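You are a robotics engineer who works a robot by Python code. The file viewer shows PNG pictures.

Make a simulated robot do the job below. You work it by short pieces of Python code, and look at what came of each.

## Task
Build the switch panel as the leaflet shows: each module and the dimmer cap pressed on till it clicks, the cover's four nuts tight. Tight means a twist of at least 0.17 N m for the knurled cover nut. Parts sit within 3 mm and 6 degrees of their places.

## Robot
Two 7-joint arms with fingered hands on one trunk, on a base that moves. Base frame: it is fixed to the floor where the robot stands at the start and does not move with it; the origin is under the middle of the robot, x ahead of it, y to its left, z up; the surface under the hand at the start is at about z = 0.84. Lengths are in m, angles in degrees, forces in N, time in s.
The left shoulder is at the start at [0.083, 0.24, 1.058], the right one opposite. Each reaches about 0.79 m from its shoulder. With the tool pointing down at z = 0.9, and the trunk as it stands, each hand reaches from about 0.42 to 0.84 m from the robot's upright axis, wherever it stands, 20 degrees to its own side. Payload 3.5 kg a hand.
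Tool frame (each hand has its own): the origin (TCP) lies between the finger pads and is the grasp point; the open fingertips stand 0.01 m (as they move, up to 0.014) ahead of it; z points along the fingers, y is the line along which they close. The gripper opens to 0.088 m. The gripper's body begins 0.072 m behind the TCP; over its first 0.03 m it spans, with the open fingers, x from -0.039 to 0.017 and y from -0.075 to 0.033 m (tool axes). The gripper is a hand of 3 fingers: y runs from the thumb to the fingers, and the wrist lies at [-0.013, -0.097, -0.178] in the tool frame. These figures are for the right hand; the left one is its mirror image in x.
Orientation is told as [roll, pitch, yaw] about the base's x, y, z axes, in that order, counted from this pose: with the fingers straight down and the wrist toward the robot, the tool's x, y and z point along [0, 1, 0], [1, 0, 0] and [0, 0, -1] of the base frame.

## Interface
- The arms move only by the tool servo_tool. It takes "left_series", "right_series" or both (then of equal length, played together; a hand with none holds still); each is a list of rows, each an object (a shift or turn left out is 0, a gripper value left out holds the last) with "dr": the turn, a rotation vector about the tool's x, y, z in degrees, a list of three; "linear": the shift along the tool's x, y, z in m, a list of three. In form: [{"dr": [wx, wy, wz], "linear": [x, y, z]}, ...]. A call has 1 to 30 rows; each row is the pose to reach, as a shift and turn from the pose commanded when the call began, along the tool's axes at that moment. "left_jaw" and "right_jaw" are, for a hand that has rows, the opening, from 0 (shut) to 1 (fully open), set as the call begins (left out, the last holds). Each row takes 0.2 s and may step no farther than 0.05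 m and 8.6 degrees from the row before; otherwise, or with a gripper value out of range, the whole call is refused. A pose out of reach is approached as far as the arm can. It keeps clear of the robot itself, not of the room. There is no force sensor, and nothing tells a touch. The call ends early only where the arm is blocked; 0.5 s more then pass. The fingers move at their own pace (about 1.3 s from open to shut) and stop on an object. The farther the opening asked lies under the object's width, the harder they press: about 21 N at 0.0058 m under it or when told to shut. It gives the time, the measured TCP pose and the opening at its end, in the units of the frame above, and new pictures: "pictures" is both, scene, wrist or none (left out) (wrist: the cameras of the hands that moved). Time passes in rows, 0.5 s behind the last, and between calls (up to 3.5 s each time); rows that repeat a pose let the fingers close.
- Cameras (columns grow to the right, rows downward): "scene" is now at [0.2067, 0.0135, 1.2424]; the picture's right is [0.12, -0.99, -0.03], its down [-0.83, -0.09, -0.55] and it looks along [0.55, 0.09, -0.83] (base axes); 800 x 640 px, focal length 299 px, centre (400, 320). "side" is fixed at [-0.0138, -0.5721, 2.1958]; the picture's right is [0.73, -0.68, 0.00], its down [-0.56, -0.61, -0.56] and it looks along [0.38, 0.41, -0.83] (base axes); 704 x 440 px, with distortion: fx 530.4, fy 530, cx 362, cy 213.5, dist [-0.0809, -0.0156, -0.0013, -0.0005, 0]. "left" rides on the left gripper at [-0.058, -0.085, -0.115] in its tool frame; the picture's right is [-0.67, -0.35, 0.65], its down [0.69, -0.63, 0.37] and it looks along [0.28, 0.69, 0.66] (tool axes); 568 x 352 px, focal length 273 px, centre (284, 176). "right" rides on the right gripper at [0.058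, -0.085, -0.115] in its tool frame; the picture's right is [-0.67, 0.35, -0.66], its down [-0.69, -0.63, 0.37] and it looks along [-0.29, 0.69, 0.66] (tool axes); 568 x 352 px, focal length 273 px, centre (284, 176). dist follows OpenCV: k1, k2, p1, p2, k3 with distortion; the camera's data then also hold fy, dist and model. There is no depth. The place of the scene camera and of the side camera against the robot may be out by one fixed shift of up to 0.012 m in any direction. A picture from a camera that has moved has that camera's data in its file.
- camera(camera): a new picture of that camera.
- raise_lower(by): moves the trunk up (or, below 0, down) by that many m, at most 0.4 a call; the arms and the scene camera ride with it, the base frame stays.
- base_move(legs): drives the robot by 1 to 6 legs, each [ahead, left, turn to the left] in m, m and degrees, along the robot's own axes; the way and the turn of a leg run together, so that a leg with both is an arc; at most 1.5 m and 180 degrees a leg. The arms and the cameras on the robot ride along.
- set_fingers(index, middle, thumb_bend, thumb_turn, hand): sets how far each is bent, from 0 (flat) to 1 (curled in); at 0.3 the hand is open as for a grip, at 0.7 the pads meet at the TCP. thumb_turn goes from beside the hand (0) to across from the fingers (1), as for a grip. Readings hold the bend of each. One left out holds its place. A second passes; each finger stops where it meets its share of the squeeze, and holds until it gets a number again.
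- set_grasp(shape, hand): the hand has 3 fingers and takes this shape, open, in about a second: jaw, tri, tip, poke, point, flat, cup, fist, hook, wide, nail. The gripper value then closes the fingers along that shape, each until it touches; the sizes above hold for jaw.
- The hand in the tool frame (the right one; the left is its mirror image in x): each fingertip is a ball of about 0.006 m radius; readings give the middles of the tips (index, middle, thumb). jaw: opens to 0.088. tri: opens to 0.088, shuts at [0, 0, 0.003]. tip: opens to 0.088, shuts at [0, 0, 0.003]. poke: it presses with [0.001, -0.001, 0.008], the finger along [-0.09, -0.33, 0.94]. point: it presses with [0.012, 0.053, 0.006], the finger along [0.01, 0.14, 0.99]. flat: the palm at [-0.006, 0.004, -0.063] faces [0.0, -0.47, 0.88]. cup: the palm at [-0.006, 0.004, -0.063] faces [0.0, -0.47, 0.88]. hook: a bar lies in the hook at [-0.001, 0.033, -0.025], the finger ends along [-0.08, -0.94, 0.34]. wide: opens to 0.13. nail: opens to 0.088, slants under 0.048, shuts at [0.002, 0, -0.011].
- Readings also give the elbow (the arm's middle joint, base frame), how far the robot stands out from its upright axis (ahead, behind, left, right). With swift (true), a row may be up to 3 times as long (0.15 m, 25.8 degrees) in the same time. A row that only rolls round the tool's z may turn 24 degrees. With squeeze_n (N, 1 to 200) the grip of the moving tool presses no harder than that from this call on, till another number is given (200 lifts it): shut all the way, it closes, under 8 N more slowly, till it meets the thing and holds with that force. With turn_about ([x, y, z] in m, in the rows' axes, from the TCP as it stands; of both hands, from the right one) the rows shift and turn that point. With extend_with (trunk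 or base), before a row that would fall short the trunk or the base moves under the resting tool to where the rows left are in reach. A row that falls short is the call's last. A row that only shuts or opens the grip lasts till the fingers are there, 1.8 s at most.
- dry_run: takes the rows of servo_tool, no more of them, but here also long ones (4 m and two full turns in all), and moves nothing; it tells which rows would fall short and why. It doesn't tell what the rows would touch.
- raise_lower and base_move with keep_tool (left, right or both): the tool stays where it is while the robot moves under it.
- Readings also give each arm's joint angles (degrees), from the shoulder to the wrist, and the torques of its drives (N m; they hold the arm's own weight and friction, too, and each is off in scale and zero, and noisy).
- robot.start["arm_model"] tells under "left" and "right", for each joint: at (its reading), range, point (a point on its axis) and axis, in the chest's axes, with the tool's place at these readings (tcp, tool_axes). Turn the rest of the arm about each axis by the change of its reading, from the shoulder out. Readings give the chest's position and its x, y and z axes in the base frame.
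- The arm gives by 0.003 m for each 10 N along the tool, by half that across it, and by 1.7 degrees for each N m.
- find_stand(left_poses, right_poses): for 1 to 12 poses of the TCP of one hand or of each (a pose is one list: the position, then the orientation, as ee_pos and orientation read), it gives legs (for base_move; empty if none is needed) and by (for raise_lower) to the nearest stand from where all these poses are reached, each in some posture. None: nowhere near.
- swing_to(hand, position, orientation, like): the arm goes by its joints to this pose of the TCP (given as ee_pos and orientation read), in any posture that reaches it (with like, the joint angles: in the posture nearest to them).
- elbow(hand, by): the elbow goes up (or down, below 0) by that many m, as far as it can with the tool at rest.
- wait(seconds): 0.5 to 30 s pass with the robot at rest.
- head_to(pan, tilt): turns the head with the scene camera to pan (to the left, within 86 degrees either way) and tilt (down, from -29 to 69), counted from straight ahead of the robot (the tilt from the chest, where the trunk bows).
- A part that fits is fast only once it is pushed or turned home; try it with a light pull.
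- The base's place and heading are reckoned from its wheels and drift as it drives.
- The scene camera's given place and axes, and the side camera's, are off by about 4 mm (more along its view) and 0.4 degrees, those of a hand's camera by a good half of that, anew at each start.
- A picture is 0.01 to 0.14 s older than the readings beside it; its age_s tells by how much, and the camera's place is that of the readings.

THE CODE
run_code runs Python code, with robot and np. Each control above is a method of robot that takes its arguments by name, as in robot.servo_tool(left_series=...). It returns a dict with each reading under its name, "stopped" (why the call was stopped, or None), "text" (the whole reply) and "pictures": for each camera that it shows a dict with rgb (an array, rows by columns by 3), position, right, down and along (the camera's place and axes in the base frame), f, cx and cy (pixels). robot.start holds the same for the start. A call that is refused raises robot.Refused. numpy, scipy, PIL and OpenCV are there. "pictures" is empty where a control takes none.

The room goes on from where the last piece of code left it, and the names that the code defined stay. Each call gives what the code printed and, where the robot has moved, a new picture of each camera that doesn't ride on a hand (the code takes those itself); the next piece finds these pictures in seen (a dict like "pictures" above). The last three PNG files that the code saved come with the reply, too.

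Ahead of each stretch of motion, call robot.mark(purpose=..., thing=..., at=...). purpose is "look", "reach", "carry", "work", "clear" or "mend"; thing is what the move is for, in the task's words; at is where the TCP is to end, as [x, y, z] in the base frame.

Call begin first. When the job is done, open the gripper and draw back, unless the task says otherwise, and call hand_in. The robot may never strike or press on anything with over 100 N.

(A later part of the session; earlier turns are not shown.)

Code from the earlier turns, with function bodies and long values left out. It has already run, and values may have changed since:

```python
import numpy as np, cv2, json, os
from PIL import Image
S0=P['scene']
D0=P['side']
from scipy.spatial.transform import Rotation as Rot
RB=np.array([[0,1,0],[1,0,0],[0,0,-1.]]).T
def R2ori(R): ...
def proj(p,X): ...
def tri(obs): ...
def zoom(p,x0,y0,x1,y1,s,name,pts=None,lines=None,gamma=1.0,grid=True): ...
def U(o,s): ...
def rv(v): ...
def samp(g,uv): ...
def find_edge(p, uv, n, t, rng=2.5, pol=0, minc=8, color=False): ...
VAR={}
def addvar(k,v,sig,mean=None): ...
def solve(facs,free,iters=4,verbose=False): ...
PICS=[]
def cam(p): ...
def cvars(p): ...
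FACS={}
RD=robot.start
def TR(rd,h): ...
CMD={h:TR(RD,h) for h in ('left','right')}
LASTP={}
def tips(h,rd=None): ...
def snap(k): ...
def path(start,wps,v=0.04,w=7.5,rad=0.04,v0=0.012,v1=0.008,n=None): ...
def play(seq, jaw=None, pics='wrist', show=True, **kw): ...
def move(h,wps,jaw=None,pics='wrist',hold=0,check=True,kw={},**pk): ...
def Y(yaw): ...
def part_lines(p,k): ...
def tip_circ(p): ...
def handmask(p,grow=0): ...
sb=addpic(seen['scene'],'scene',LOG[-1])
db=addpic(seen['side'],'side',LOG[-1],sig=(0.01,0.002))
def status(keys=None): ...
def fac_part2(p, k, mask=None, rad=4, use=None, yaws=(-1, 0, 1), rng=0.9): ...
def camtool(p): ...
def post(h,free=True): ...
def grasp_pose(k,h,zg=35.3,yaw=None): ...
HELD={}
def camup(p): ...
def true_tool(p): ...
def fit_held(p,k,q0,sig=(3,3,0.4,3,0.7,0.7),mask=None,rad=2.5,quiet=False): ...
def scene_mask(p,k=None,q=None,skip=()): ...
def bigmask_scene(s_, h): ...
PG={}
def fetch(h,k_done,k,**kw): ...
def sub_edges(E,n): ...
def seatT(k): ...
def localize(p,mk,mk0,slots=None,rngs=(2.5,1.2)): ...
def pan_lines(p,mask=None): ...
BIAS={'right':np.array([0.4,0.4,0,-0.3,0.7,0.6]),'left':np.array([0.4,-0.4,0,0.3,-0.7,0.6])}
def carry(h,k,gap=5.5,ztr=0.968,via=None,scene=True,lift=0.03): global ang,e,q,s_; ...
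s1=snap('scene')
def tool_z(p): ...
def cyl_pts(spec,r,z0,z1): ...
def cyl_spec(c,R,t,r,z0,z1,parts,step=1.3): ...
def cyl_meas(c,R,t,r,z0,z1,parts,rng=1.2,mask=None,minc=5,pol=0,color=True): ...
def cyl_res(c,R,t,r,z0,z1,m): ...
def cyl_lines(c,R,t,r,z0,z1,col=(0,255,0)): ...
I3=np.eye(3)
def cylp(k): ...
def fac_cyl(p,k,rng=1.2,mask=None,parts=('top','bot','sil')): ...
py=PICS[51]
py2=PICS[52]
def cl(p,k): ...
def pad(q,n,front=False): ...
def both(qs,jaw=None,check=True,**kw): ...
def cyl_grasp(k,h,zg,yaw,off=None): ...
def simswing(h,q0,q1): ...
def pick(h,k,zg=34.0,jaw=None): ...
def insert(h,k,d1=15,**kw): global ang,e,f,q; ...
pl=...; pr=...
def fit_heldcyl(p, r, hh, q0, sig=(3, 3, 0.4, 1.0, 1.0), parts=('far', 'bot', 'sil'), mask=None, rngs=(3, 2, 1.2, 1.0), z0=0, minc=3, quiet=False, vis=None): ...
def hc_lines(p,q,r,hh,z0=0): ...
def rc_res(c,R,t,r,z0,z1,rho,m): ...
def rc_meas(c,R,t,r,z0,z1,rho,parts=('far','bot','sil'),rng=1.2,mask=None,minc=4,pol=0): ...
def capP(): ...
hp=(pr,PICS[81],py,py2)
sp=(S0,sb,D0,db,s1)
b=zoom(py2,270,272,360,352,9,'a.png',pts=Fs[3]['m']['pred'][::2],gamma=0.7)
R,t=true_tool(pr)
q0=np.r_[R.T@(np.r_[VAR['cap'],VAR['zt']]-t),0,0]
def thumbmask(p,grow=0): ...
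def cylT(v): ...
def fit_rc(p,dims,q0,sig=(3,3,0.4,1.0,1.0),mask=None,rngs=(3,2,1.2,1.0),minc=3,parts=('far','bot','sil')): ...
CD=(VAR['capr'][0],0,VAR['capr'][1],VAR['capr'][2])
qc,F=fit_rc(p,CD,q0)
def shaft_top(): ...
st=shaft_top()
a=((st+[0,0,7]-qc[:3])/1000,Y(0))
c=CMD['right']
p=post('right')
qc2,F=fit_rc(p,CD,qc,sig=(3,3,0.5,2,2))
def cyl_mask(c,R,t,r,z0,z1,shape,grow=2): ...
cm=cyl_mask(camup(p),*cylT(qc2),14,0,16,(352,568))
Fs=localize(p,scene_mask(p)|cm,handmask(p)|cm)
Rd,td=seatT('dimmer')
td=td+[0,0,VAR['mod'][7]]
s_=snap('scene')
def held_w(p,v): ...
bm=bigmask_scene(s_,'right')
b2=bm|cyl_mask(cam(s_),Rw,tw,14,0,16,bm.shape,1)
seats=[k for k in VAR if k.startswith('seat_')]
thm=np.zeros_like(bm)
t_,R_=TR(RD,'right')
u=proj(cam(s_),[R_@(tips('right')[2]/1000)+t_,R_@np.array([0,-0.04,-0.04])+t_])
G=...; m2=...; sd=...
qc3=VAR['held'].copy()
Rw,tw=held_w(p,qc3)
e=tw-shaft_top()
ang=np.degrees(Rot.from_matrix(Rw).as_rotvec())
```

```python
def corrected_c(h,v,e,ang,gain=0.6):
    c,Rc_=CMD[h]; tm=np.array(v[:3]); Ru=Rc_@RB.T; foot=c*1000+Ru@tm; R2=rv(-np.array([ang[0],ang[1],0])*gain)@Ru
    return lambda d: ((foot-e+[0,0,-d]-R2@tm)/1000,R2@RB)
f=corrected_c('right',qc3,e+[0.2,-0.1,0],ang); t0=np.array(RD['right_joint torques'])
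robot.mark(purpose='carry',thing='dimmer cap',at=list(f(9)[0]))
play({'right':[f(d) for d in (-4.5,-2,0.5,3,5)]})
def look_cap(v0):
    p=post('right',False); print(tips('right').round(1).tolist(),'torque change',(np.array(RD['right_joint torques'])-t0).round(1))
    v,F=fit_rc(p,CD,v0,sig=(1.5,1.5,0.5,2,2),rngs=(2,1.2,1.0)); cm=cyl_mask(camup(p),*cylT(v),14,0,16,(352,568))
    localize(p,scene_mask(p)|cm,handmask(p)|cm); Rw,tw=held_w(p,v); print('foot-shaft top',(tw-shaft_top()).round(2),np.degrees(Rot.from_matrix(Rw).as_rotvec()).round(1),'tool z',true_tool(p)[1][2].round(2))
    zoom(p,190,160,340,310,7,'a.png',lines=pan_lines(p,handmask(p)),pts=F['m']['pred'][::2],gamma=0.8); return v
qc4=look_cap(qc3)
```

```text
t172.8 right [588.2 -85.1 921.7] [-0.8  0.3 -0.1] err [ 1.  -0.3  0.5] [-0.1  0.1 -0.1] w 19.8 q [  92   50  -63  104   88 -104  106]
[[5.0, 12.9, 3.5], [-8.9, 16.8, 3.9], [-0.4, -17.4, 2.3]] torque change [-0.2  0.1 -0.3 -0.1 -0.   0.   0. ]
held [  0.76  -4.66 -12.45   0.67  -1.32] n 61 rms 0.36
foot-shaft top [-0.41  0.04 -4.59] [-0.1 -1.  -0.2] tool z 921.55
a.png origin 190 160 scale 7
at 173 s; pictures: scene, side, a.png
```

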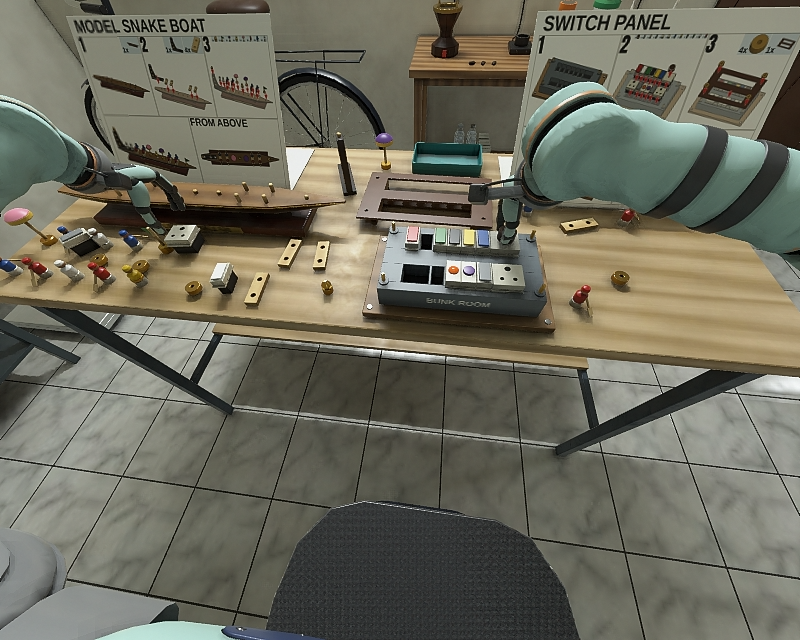

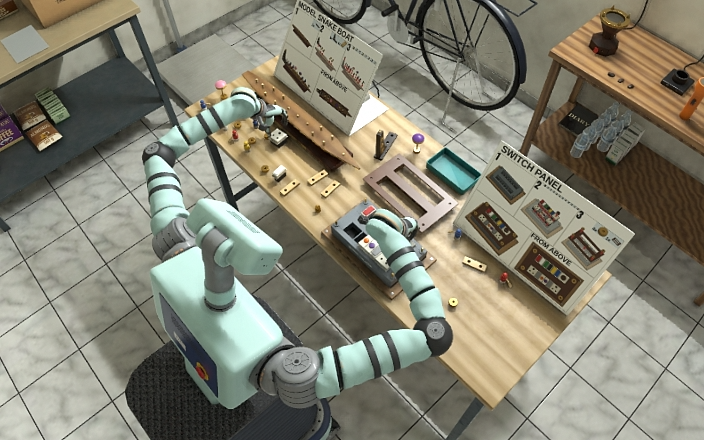

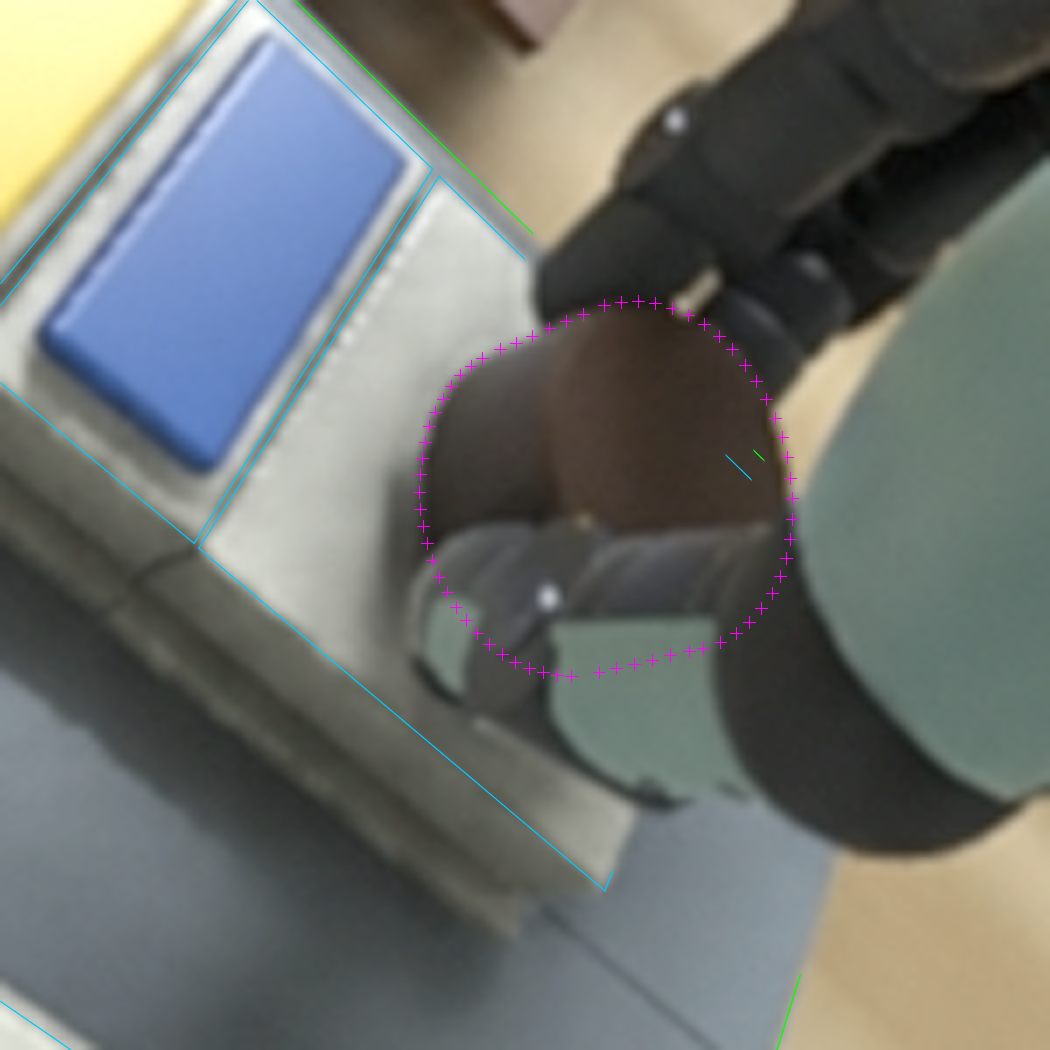

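```python
robot.mark(purpose='work',thing='dimmer cap',at=list(f(9)[0]))
play({'right':[f(d) for d in (8,11.5,14.5,15.5)]}); qc5=look_cap(qc4); os.replace('a.png','b.png')
play({'right':[f(d) for d in (10.5,6.8)]}); qc6=look_cap(qc5)
```

```text
t173.9 right [587.8 -84.4 915.3] [-0.9 -0.1 -0.1] err [0.6 0.4 4.6] [-0.2 -0.3 -0.1] w 21.3 q [  92   50  -64  104   86 -103  106]
[[5.7, 13.1, 3.1], [-9.0, 16.1, 1.8], [0.0, -16.0, 2.3]] torque change [-5.  -2.1 -3.7 -0.2  0.9  0.2 -0.1]
held [  2.56  -5.51 -12.2   -0.03  -1.43] n 50 rms 0.23
foot-shaft top [  1.48  -0.87 -10.57] [-0.9 -1.5 -0.2] tool z 915.3
a.png origin 190 160 scale 7
t174.8 right [588.3 -84.8 917.5] [-0.8  0.5 -0.1] err [ 1.1 -0.  -1.9] [-0.1  0.3 -0.1] w 18.9 q [  92   50  -63  104   87 -104  106]
[[5.1, 12.3, 2.6], [-10.1, 17.5, 2.9], [1.1, -16.1, 2.0]] torque change [ 2.   0.5  1.6 -0.2 -0.5 -0.2  0. ]
held [  1.44  -4.65 -12.37  -0.45  -1.84] n 55 rms 0.31
foot-shaft top [-0.1  -0.2  -8.53] [-1.3 -1.4 -0.1] tool z 917.53
a.png origin 190 160 scale 7
at 175 s; pictures: scene, side, b.png, a.png
```

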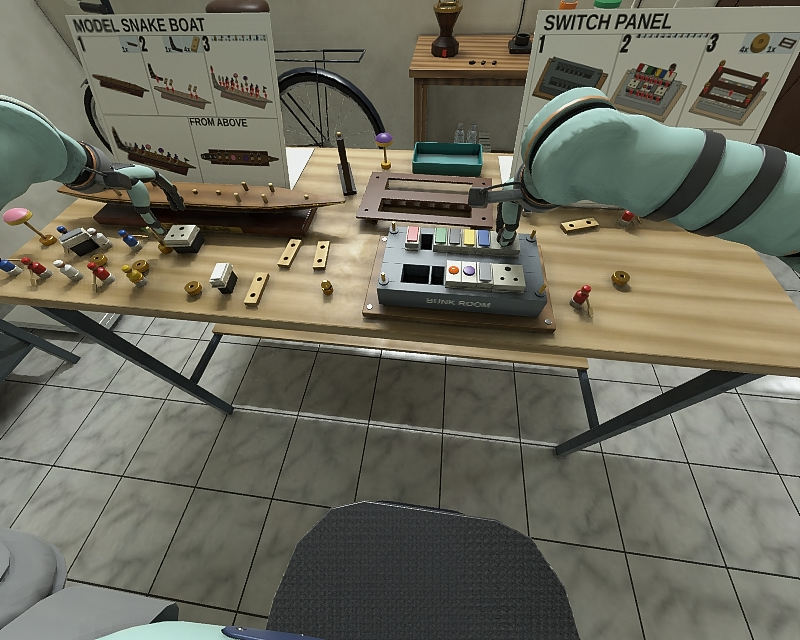

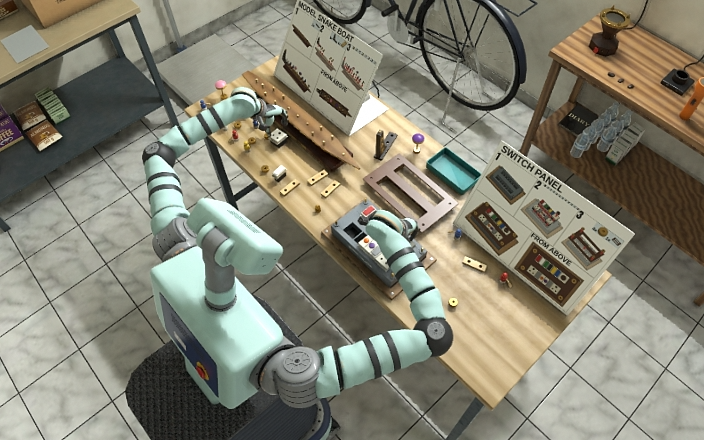

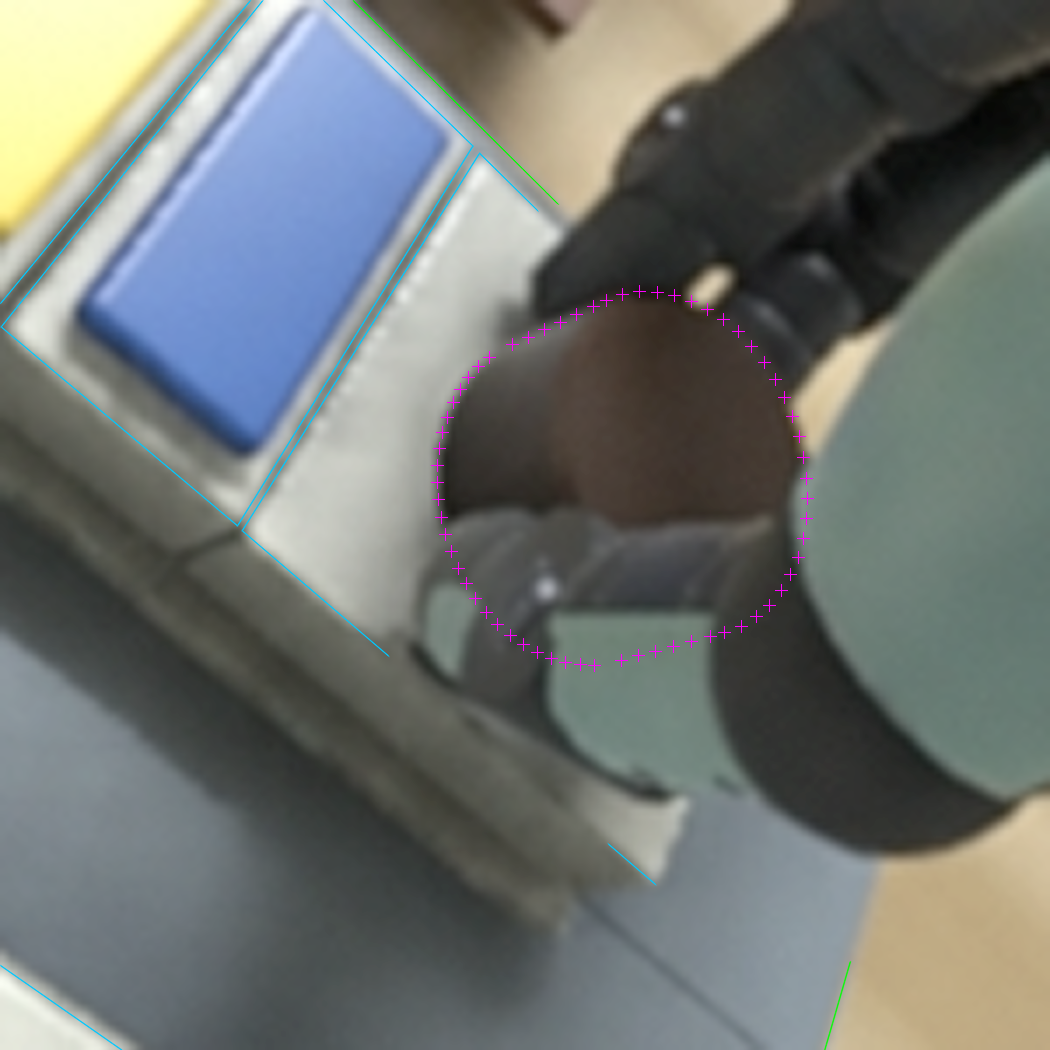

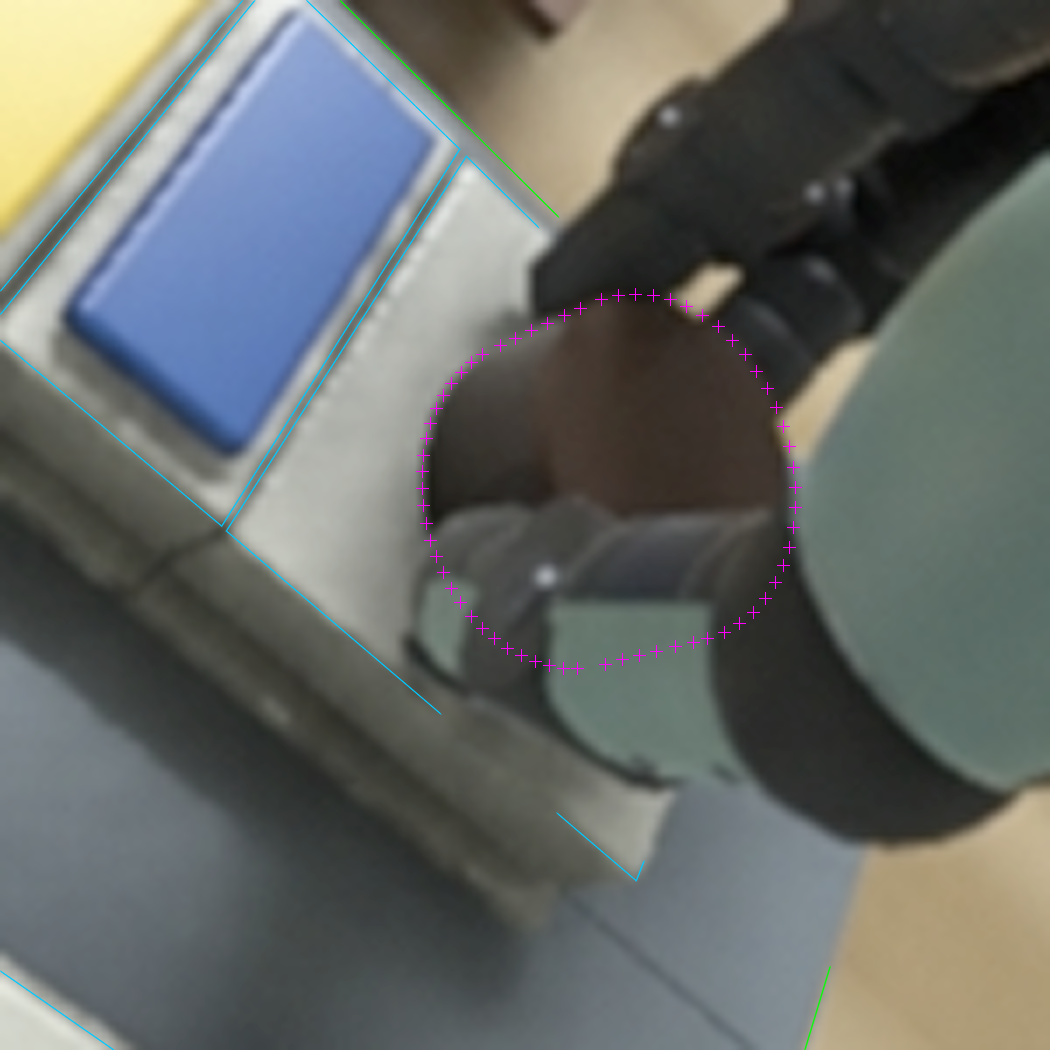

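```python
s0=U((0,170),5); print('flag top',tri([(cam(S0),s0(740,288)),(cam(pl),(200+238/5,150+738/5))]))
solve([FACS[(pl['_id'],'sockB')]],['sockB']); g=grasp_pose('sockB','left',34.0); c=CMD['right']
qr=[c,c]+path(c,[(c[0]+[0,0,0.04],Y(0)),(np.array([0.54,-0.36,0.97]),Y(0))],v=0.045,rad=0.03)
ql=path(CMD['left'],[g],v=0.011,v0=0.008,v1=0.004); ql=[CMD['left']]*(len(qr)-len(ql))+ql
robot.mark(purpose='reach',thing='left socket module',at=list(g[0]))
both({'right':qr,'left':ql},jaw={'right':0.48,'left':0.62}); post('right')
def close_on(h,k,g):
    p=post(h); q=fac_part2(p,k,handmask(p),rad=3); PG[h]=p
    x0=170 if h=='right' else 568-380; zoom(p,x0,120,x0+210,330,5,'c.png',lines=part_lines(p,k)+tip_circ(p))
    if np.linalg.norm(q[:2]-VAR[k][:2])>2.5 or abs(RD[h+'_ee_pos'][2]-g[0][2])>0.0032: raise RuntimeError('not as expected')
    R,t=true_tool(p); tm=np.r_[q[:2],0.5*(q[2]+VAR['zt'][0])]; q0=np.r_[R.T@(tm-t),q[3]-R2ori(R@RB)[2],0,0]
    play({h:[g]},jaw=0.0); p=post(h); print(tips(h).round(1).tolist(),RD[h+'_bend'])
    HELD[h]=fit_held(p,k,q0,sig=(2,2,0.4,2,0.5,0.5))
close_on('left','sockB',g)
BIAS['left']=np.array([-0.3,-0.6,0,0.3,-0.9,0.7])
carry('left','sockB',via=[(np.array([0.56,0.38,0.968]),Y(5))])
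```

```text
flag top (array([0.5834, 0.5632, 0.8877]), [array([-3.4,  0.2]), array([ 4.5, -6.5])])
t183.2 right [ 539.4 -359.3  969.4] [ 0.  -0.1 -0.2] err [-0.6  0.7 -0.6] [-0.  -0.1 -0.2] w 40.9 q [ 70  98 -45 113 101 -75  62]
t183.2 left [591.4 500.1 874.7] [0.  0.3 7.2] err [0.9 0.2 0.1] [-0.   0.3 -0.1] w 59.3 q [ 43  83 -23  85  92 -69  39]
sockB score 0.71 alone [589.73 502.3  840.25   7.45] was [589.48 501.77   7.34] n 191 rms 0.25
c.png origin 188 120 scale 5
t184.5 left [591.6 500.  875.2] [0.  0.2 7.2] err [1.1 0.1 0.6] [-0.   0.2 -0.1] w 40.7 q [ 43  83 -23  85  92 -69  39]
[[-4.8, 20.3, 3.9], [8.9, 22.7, 2.6], [0.0, -31.6, 2.9]] [0.57, 0.55, 0.46, 1.0]
held sockB [ -1.18   1.18 -34.67   0.98  -0.24   0.38] score 0.61 n 152 rms 0.27
t189.0 left [515.8  47.3 932.1] [ 1.1 -0.8 -1.1] err [0.4 1.1 0.1] [-0.1  0.3  0.2] w 30.5 q [  92   45  -60  117   95 -122  125]
[[-5.0, 19.0, 3.4], [8.200000000000001, 20.7, 3.9], [-1.5, -28.7, 1.6]] [0.58, 0.57, 0.55, 1.0]
sockB held [ -3.95  -0.49 -34.94   1.19  -2.16   0.49] foot-slot [-2.8  -0.3   5.32] ang [-1.06 -0.37  0.  ] n [-0.08 -0.03 -0.01 -0.04  0.01 -0.  ] npts [67, 104, 440, 138, 59]
a.png origin 208 140 scale 5
a.png origin 384 229 scale 12
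at 189 s; pictures: scene, side, c.png, a.png
```

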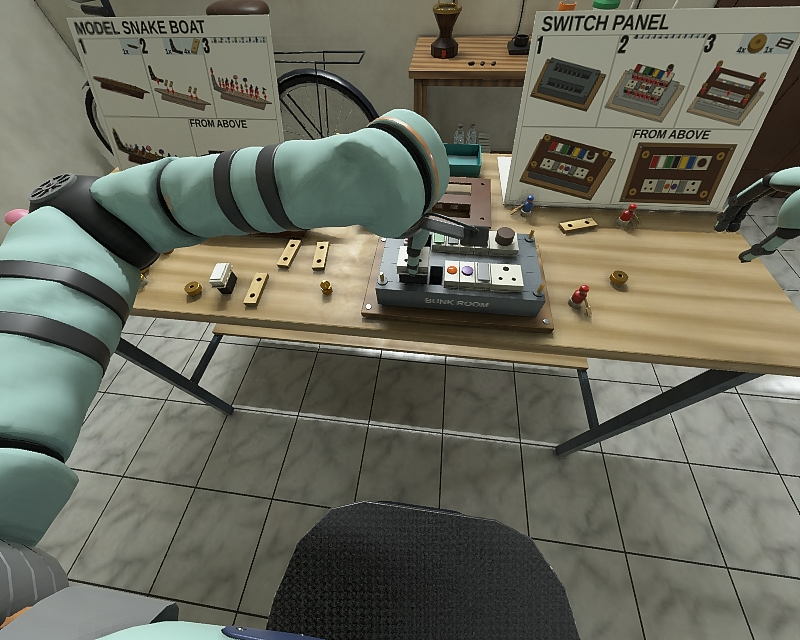

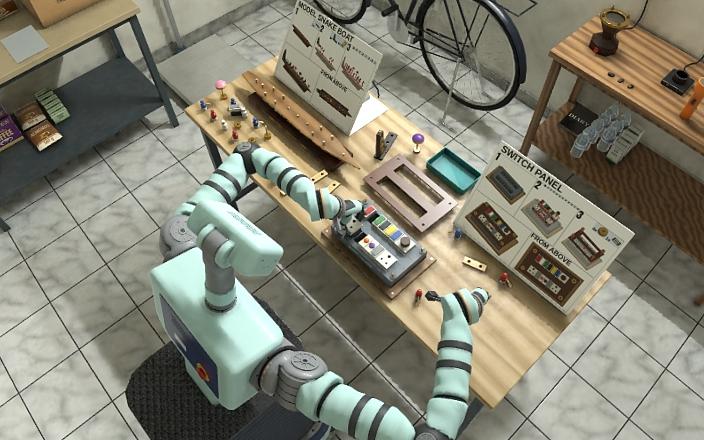

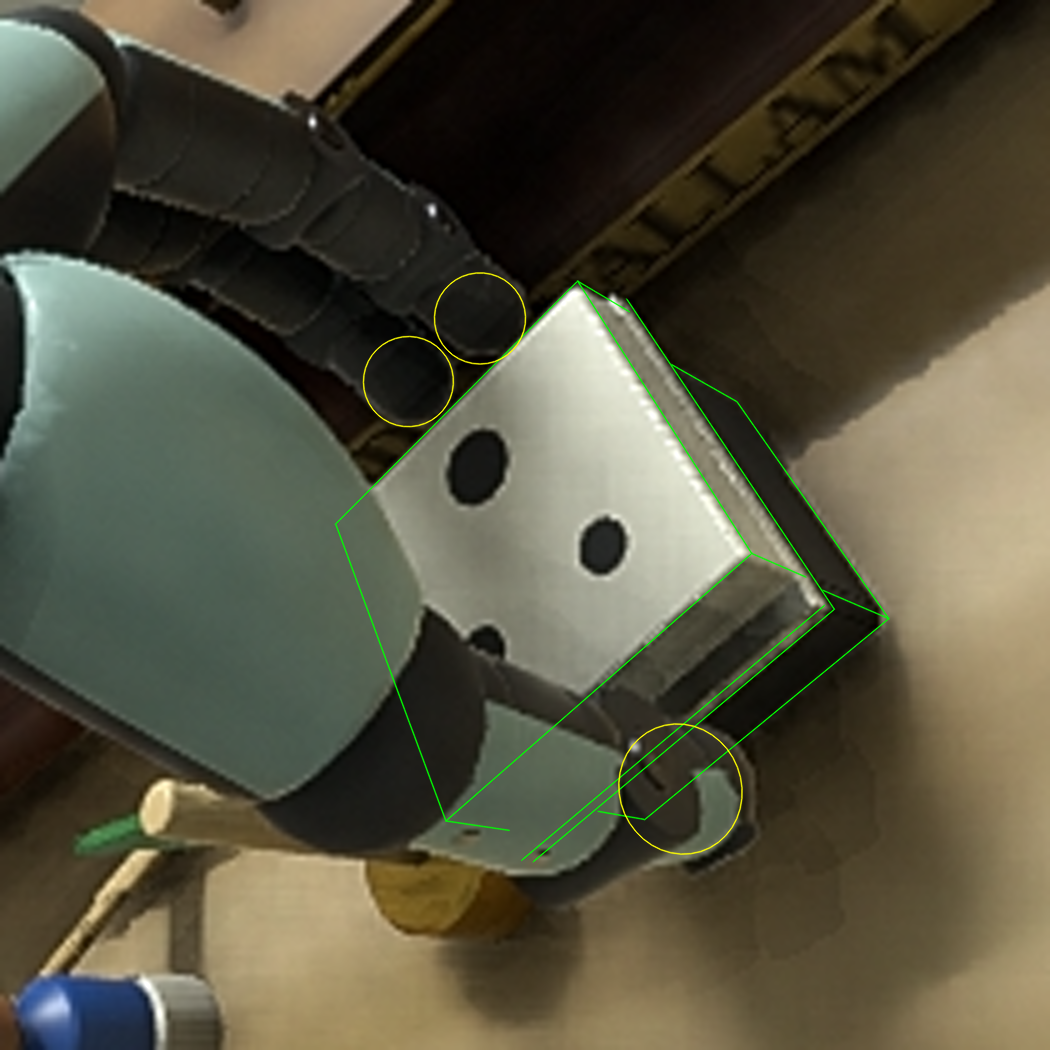

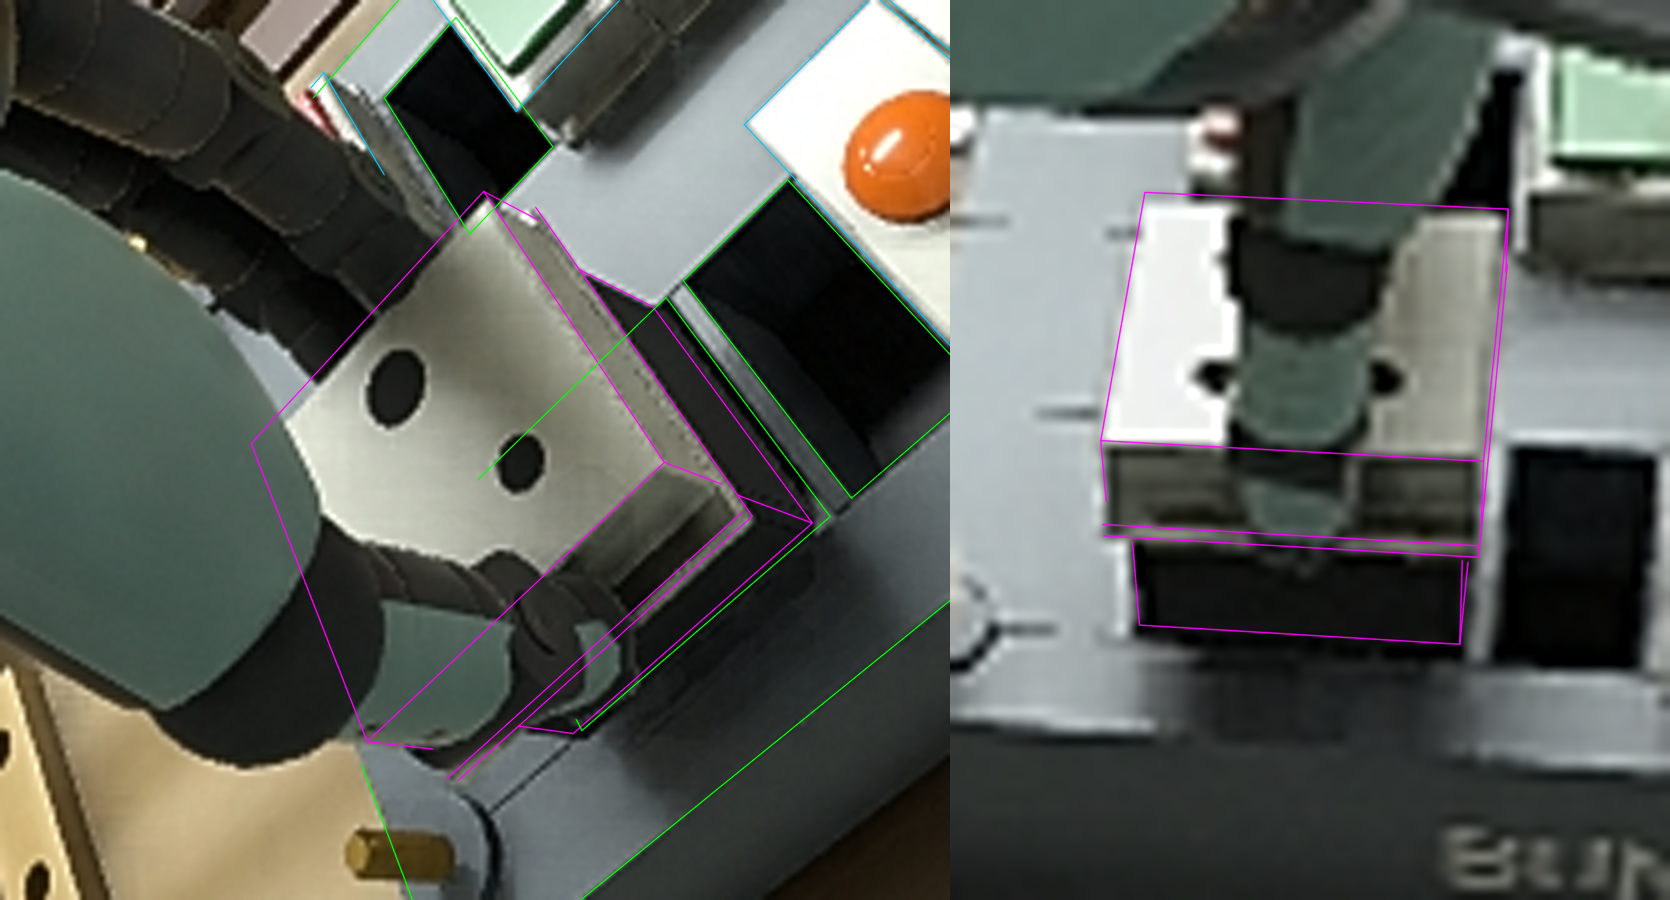

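```python
insert('left','sockB',press=31)
```

```text
t190.4 left [519.   46.2 912.6] [ 2.1 -0.6 -1.2] err [0.6 0.2 0.9] [0.1 0.1 0.1] w 31.4 q [  90   44  -61  116   92 -121  124]
torque change [-1.9 -0.6 -1.5  0.9  0.7  0.  -0.1]
sockB held [ -4.2   -0.03 -34.92   1.2   -2.43   0.43] foot-slot [  0.33  -0.01 -13.15] ang [-0.51 -0.28 -0.04] n [-0.16 -0.58 -0.05  0.03  0.08 -0.02] npts [43, 107, 386, 114]
t192.0 left [519.1  45.7 903.7] [ 2.  -0.6 -1.3] err [ 0.7 -0.3 -2. ] [-0.   0.1 -0. ] w 31.3 q [  89   44  -62  116   90 -120  124]
[[-5.0, 19.7, 2.9], [9.1, 19.1, 3.6], [0.0, -30.5, 1.6]] torque change [ 2.9  1.7  1.7 -0.9 -0.9 -0.6  0.2]
sockB held [ -4.73  -0.09 -35.21   1.38  -2.25   0.37] foot-slot [  0.03  -0.12 -22.78] ang [-0.3  -0.3  -0.01] n [-0.25 -0.21 -0.32  0.02  0.06  0.02] npts [37, 128, 376, 115]
a.png origin 208 140 scale 5
at 192 s; pictures: scene, side, a.png
```

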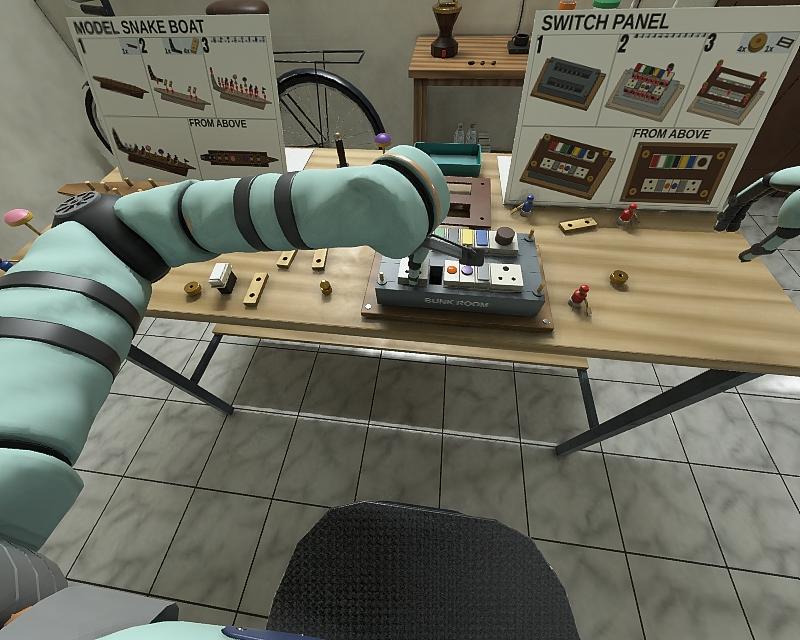

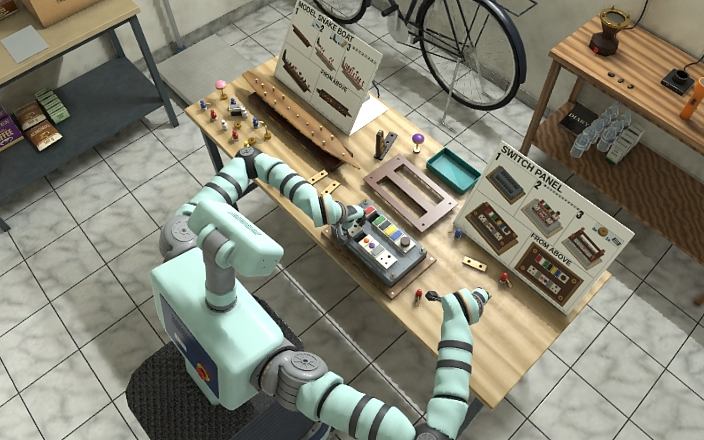

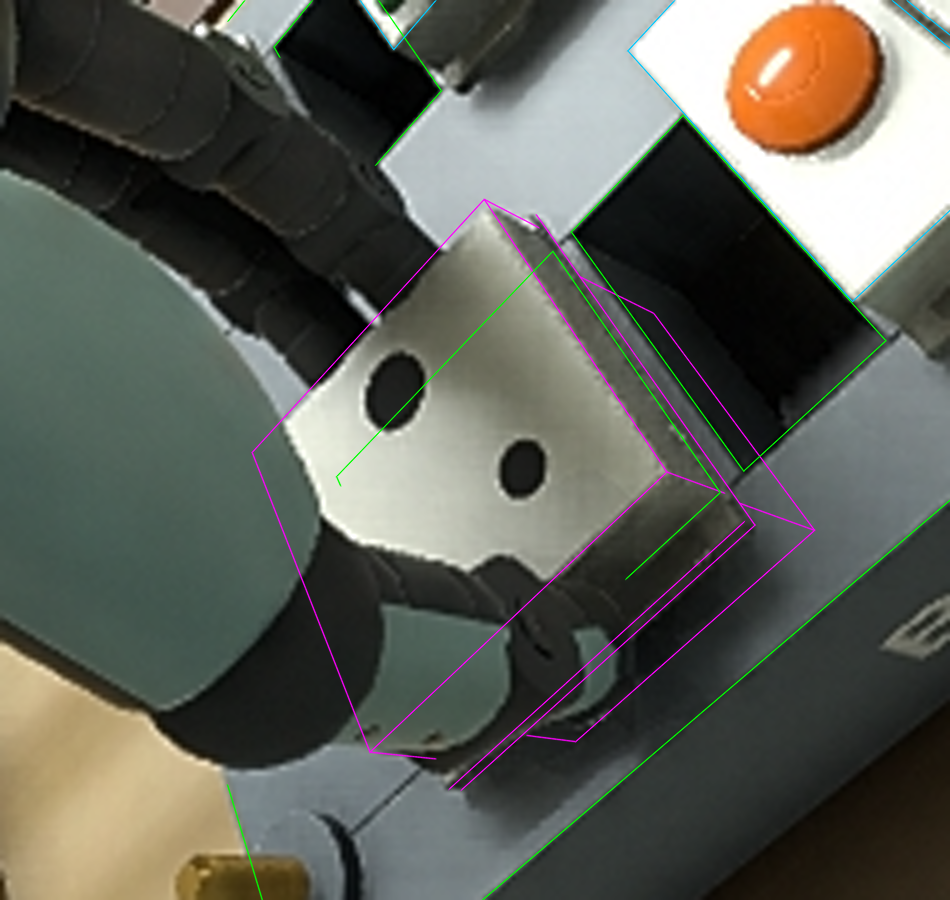

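```python
import inspect
fetch('left','sockB','white'); print(VAR['white'])
```

```text
t196.1 left [501.8 377.  910.4] [0.1 0.2 9.1] err [-0.2  0.7  1.5] [0.1 0.2 0.1] w 59.5 q [ 47 103 -33 122  88 -69  77]
white score 0.67 alone [501.27 377.74 839.91   8.58] was [500.89 378.14   9.05] n 219 rms 0.26
tip 109 0 0.88 5.2 [ 1.   -1.25]
tip 109 1 0.88 5.2 [0.75 1.  ]
b.png origin 228 150 scale 5
[500.8937 378.1404   9.0461]
at 196 s; pictures: scene, side, b.png
```

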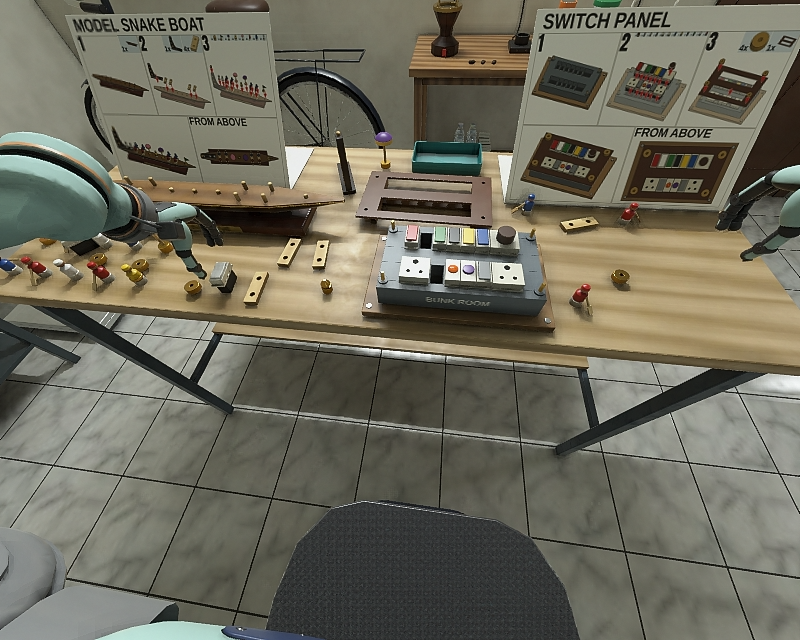

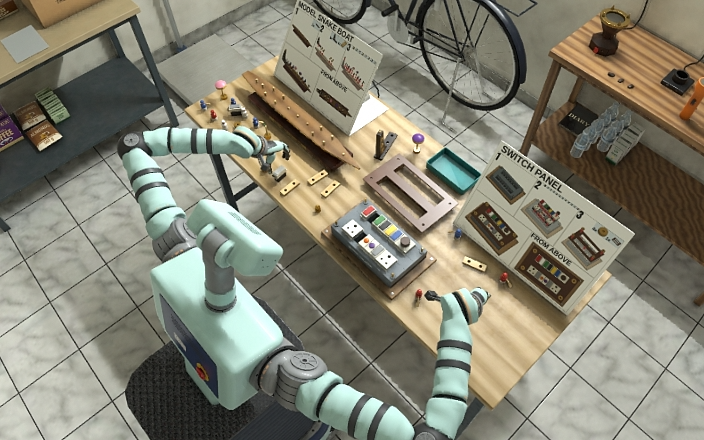

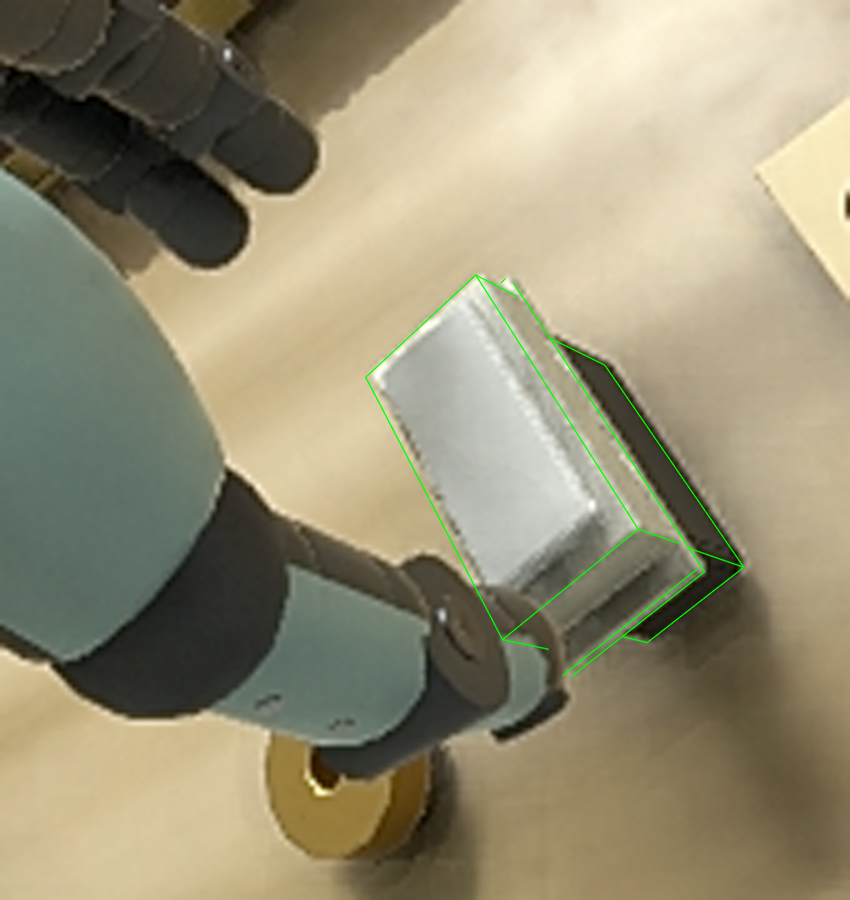

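```python
pick('left','white',zg=34.0); carry('left','white')
```

```text
t197.7 left [502.  375.8 875. ] [0.  0.3 8.6] err [-0.1  0.2  0.4] [-0.   0.3 -0. ] w 59.5 q [ 44 100 -35 122  81 -66  79]
white score 0.68 alone [501.33 377.66 840.15   8.43] was [500.97 377.46   8.61] n 184 rms 0.25
c.png origin 188 120 scale 5
t199.0 left [502.3 375.5 875.3] [0.  0.2 8.7] err [ 0.2 -0.1  0.7] [-0.   0.2  0.1] w 39.9 q [ 44 100 -35 122  81 -66  79]
[[-5.1, 23.6, 4.6], [9.0, 25.4, 4.0], [0.4, -29.5, 2.6]] [0.54, 0.53, 0.49, 1.0]
held white [ -2.58   1.59 -35.03   0.29   0.06  -0.09] score 0.69 n 171 rms 0.27
t203.2 left [590.4  34.7 933.7] [ 0.8 -0.5 -0.7] err [-0.7  0.1  1.3] [-0.   0.1 -0.1] w 32.2 q [  91   39  -56   99   87 -114  108]
[[-5.4, 22.0, 2.8], [8.9, 23.0, 3.2], [0.1, -27.400000000000002, 1.5]] [0.55, 0.54, 0.55, 1.0]
white held [ -2.81   0.18 -35.34   1.12  -2.79   1.4 ] foot-slot [-0.87 -0.88  6.04] ang [-2.06  0.85  0.4 ] n [ 0.21 -0.08  0.06  0.01  0.05 -0.05] npts [17, 99, 313, 144, 33]
a.png origin 208 140 scale 5
a.png origin 396 194 scale 12
at 203 s; pictures: scene, side, c.png, a.png
```

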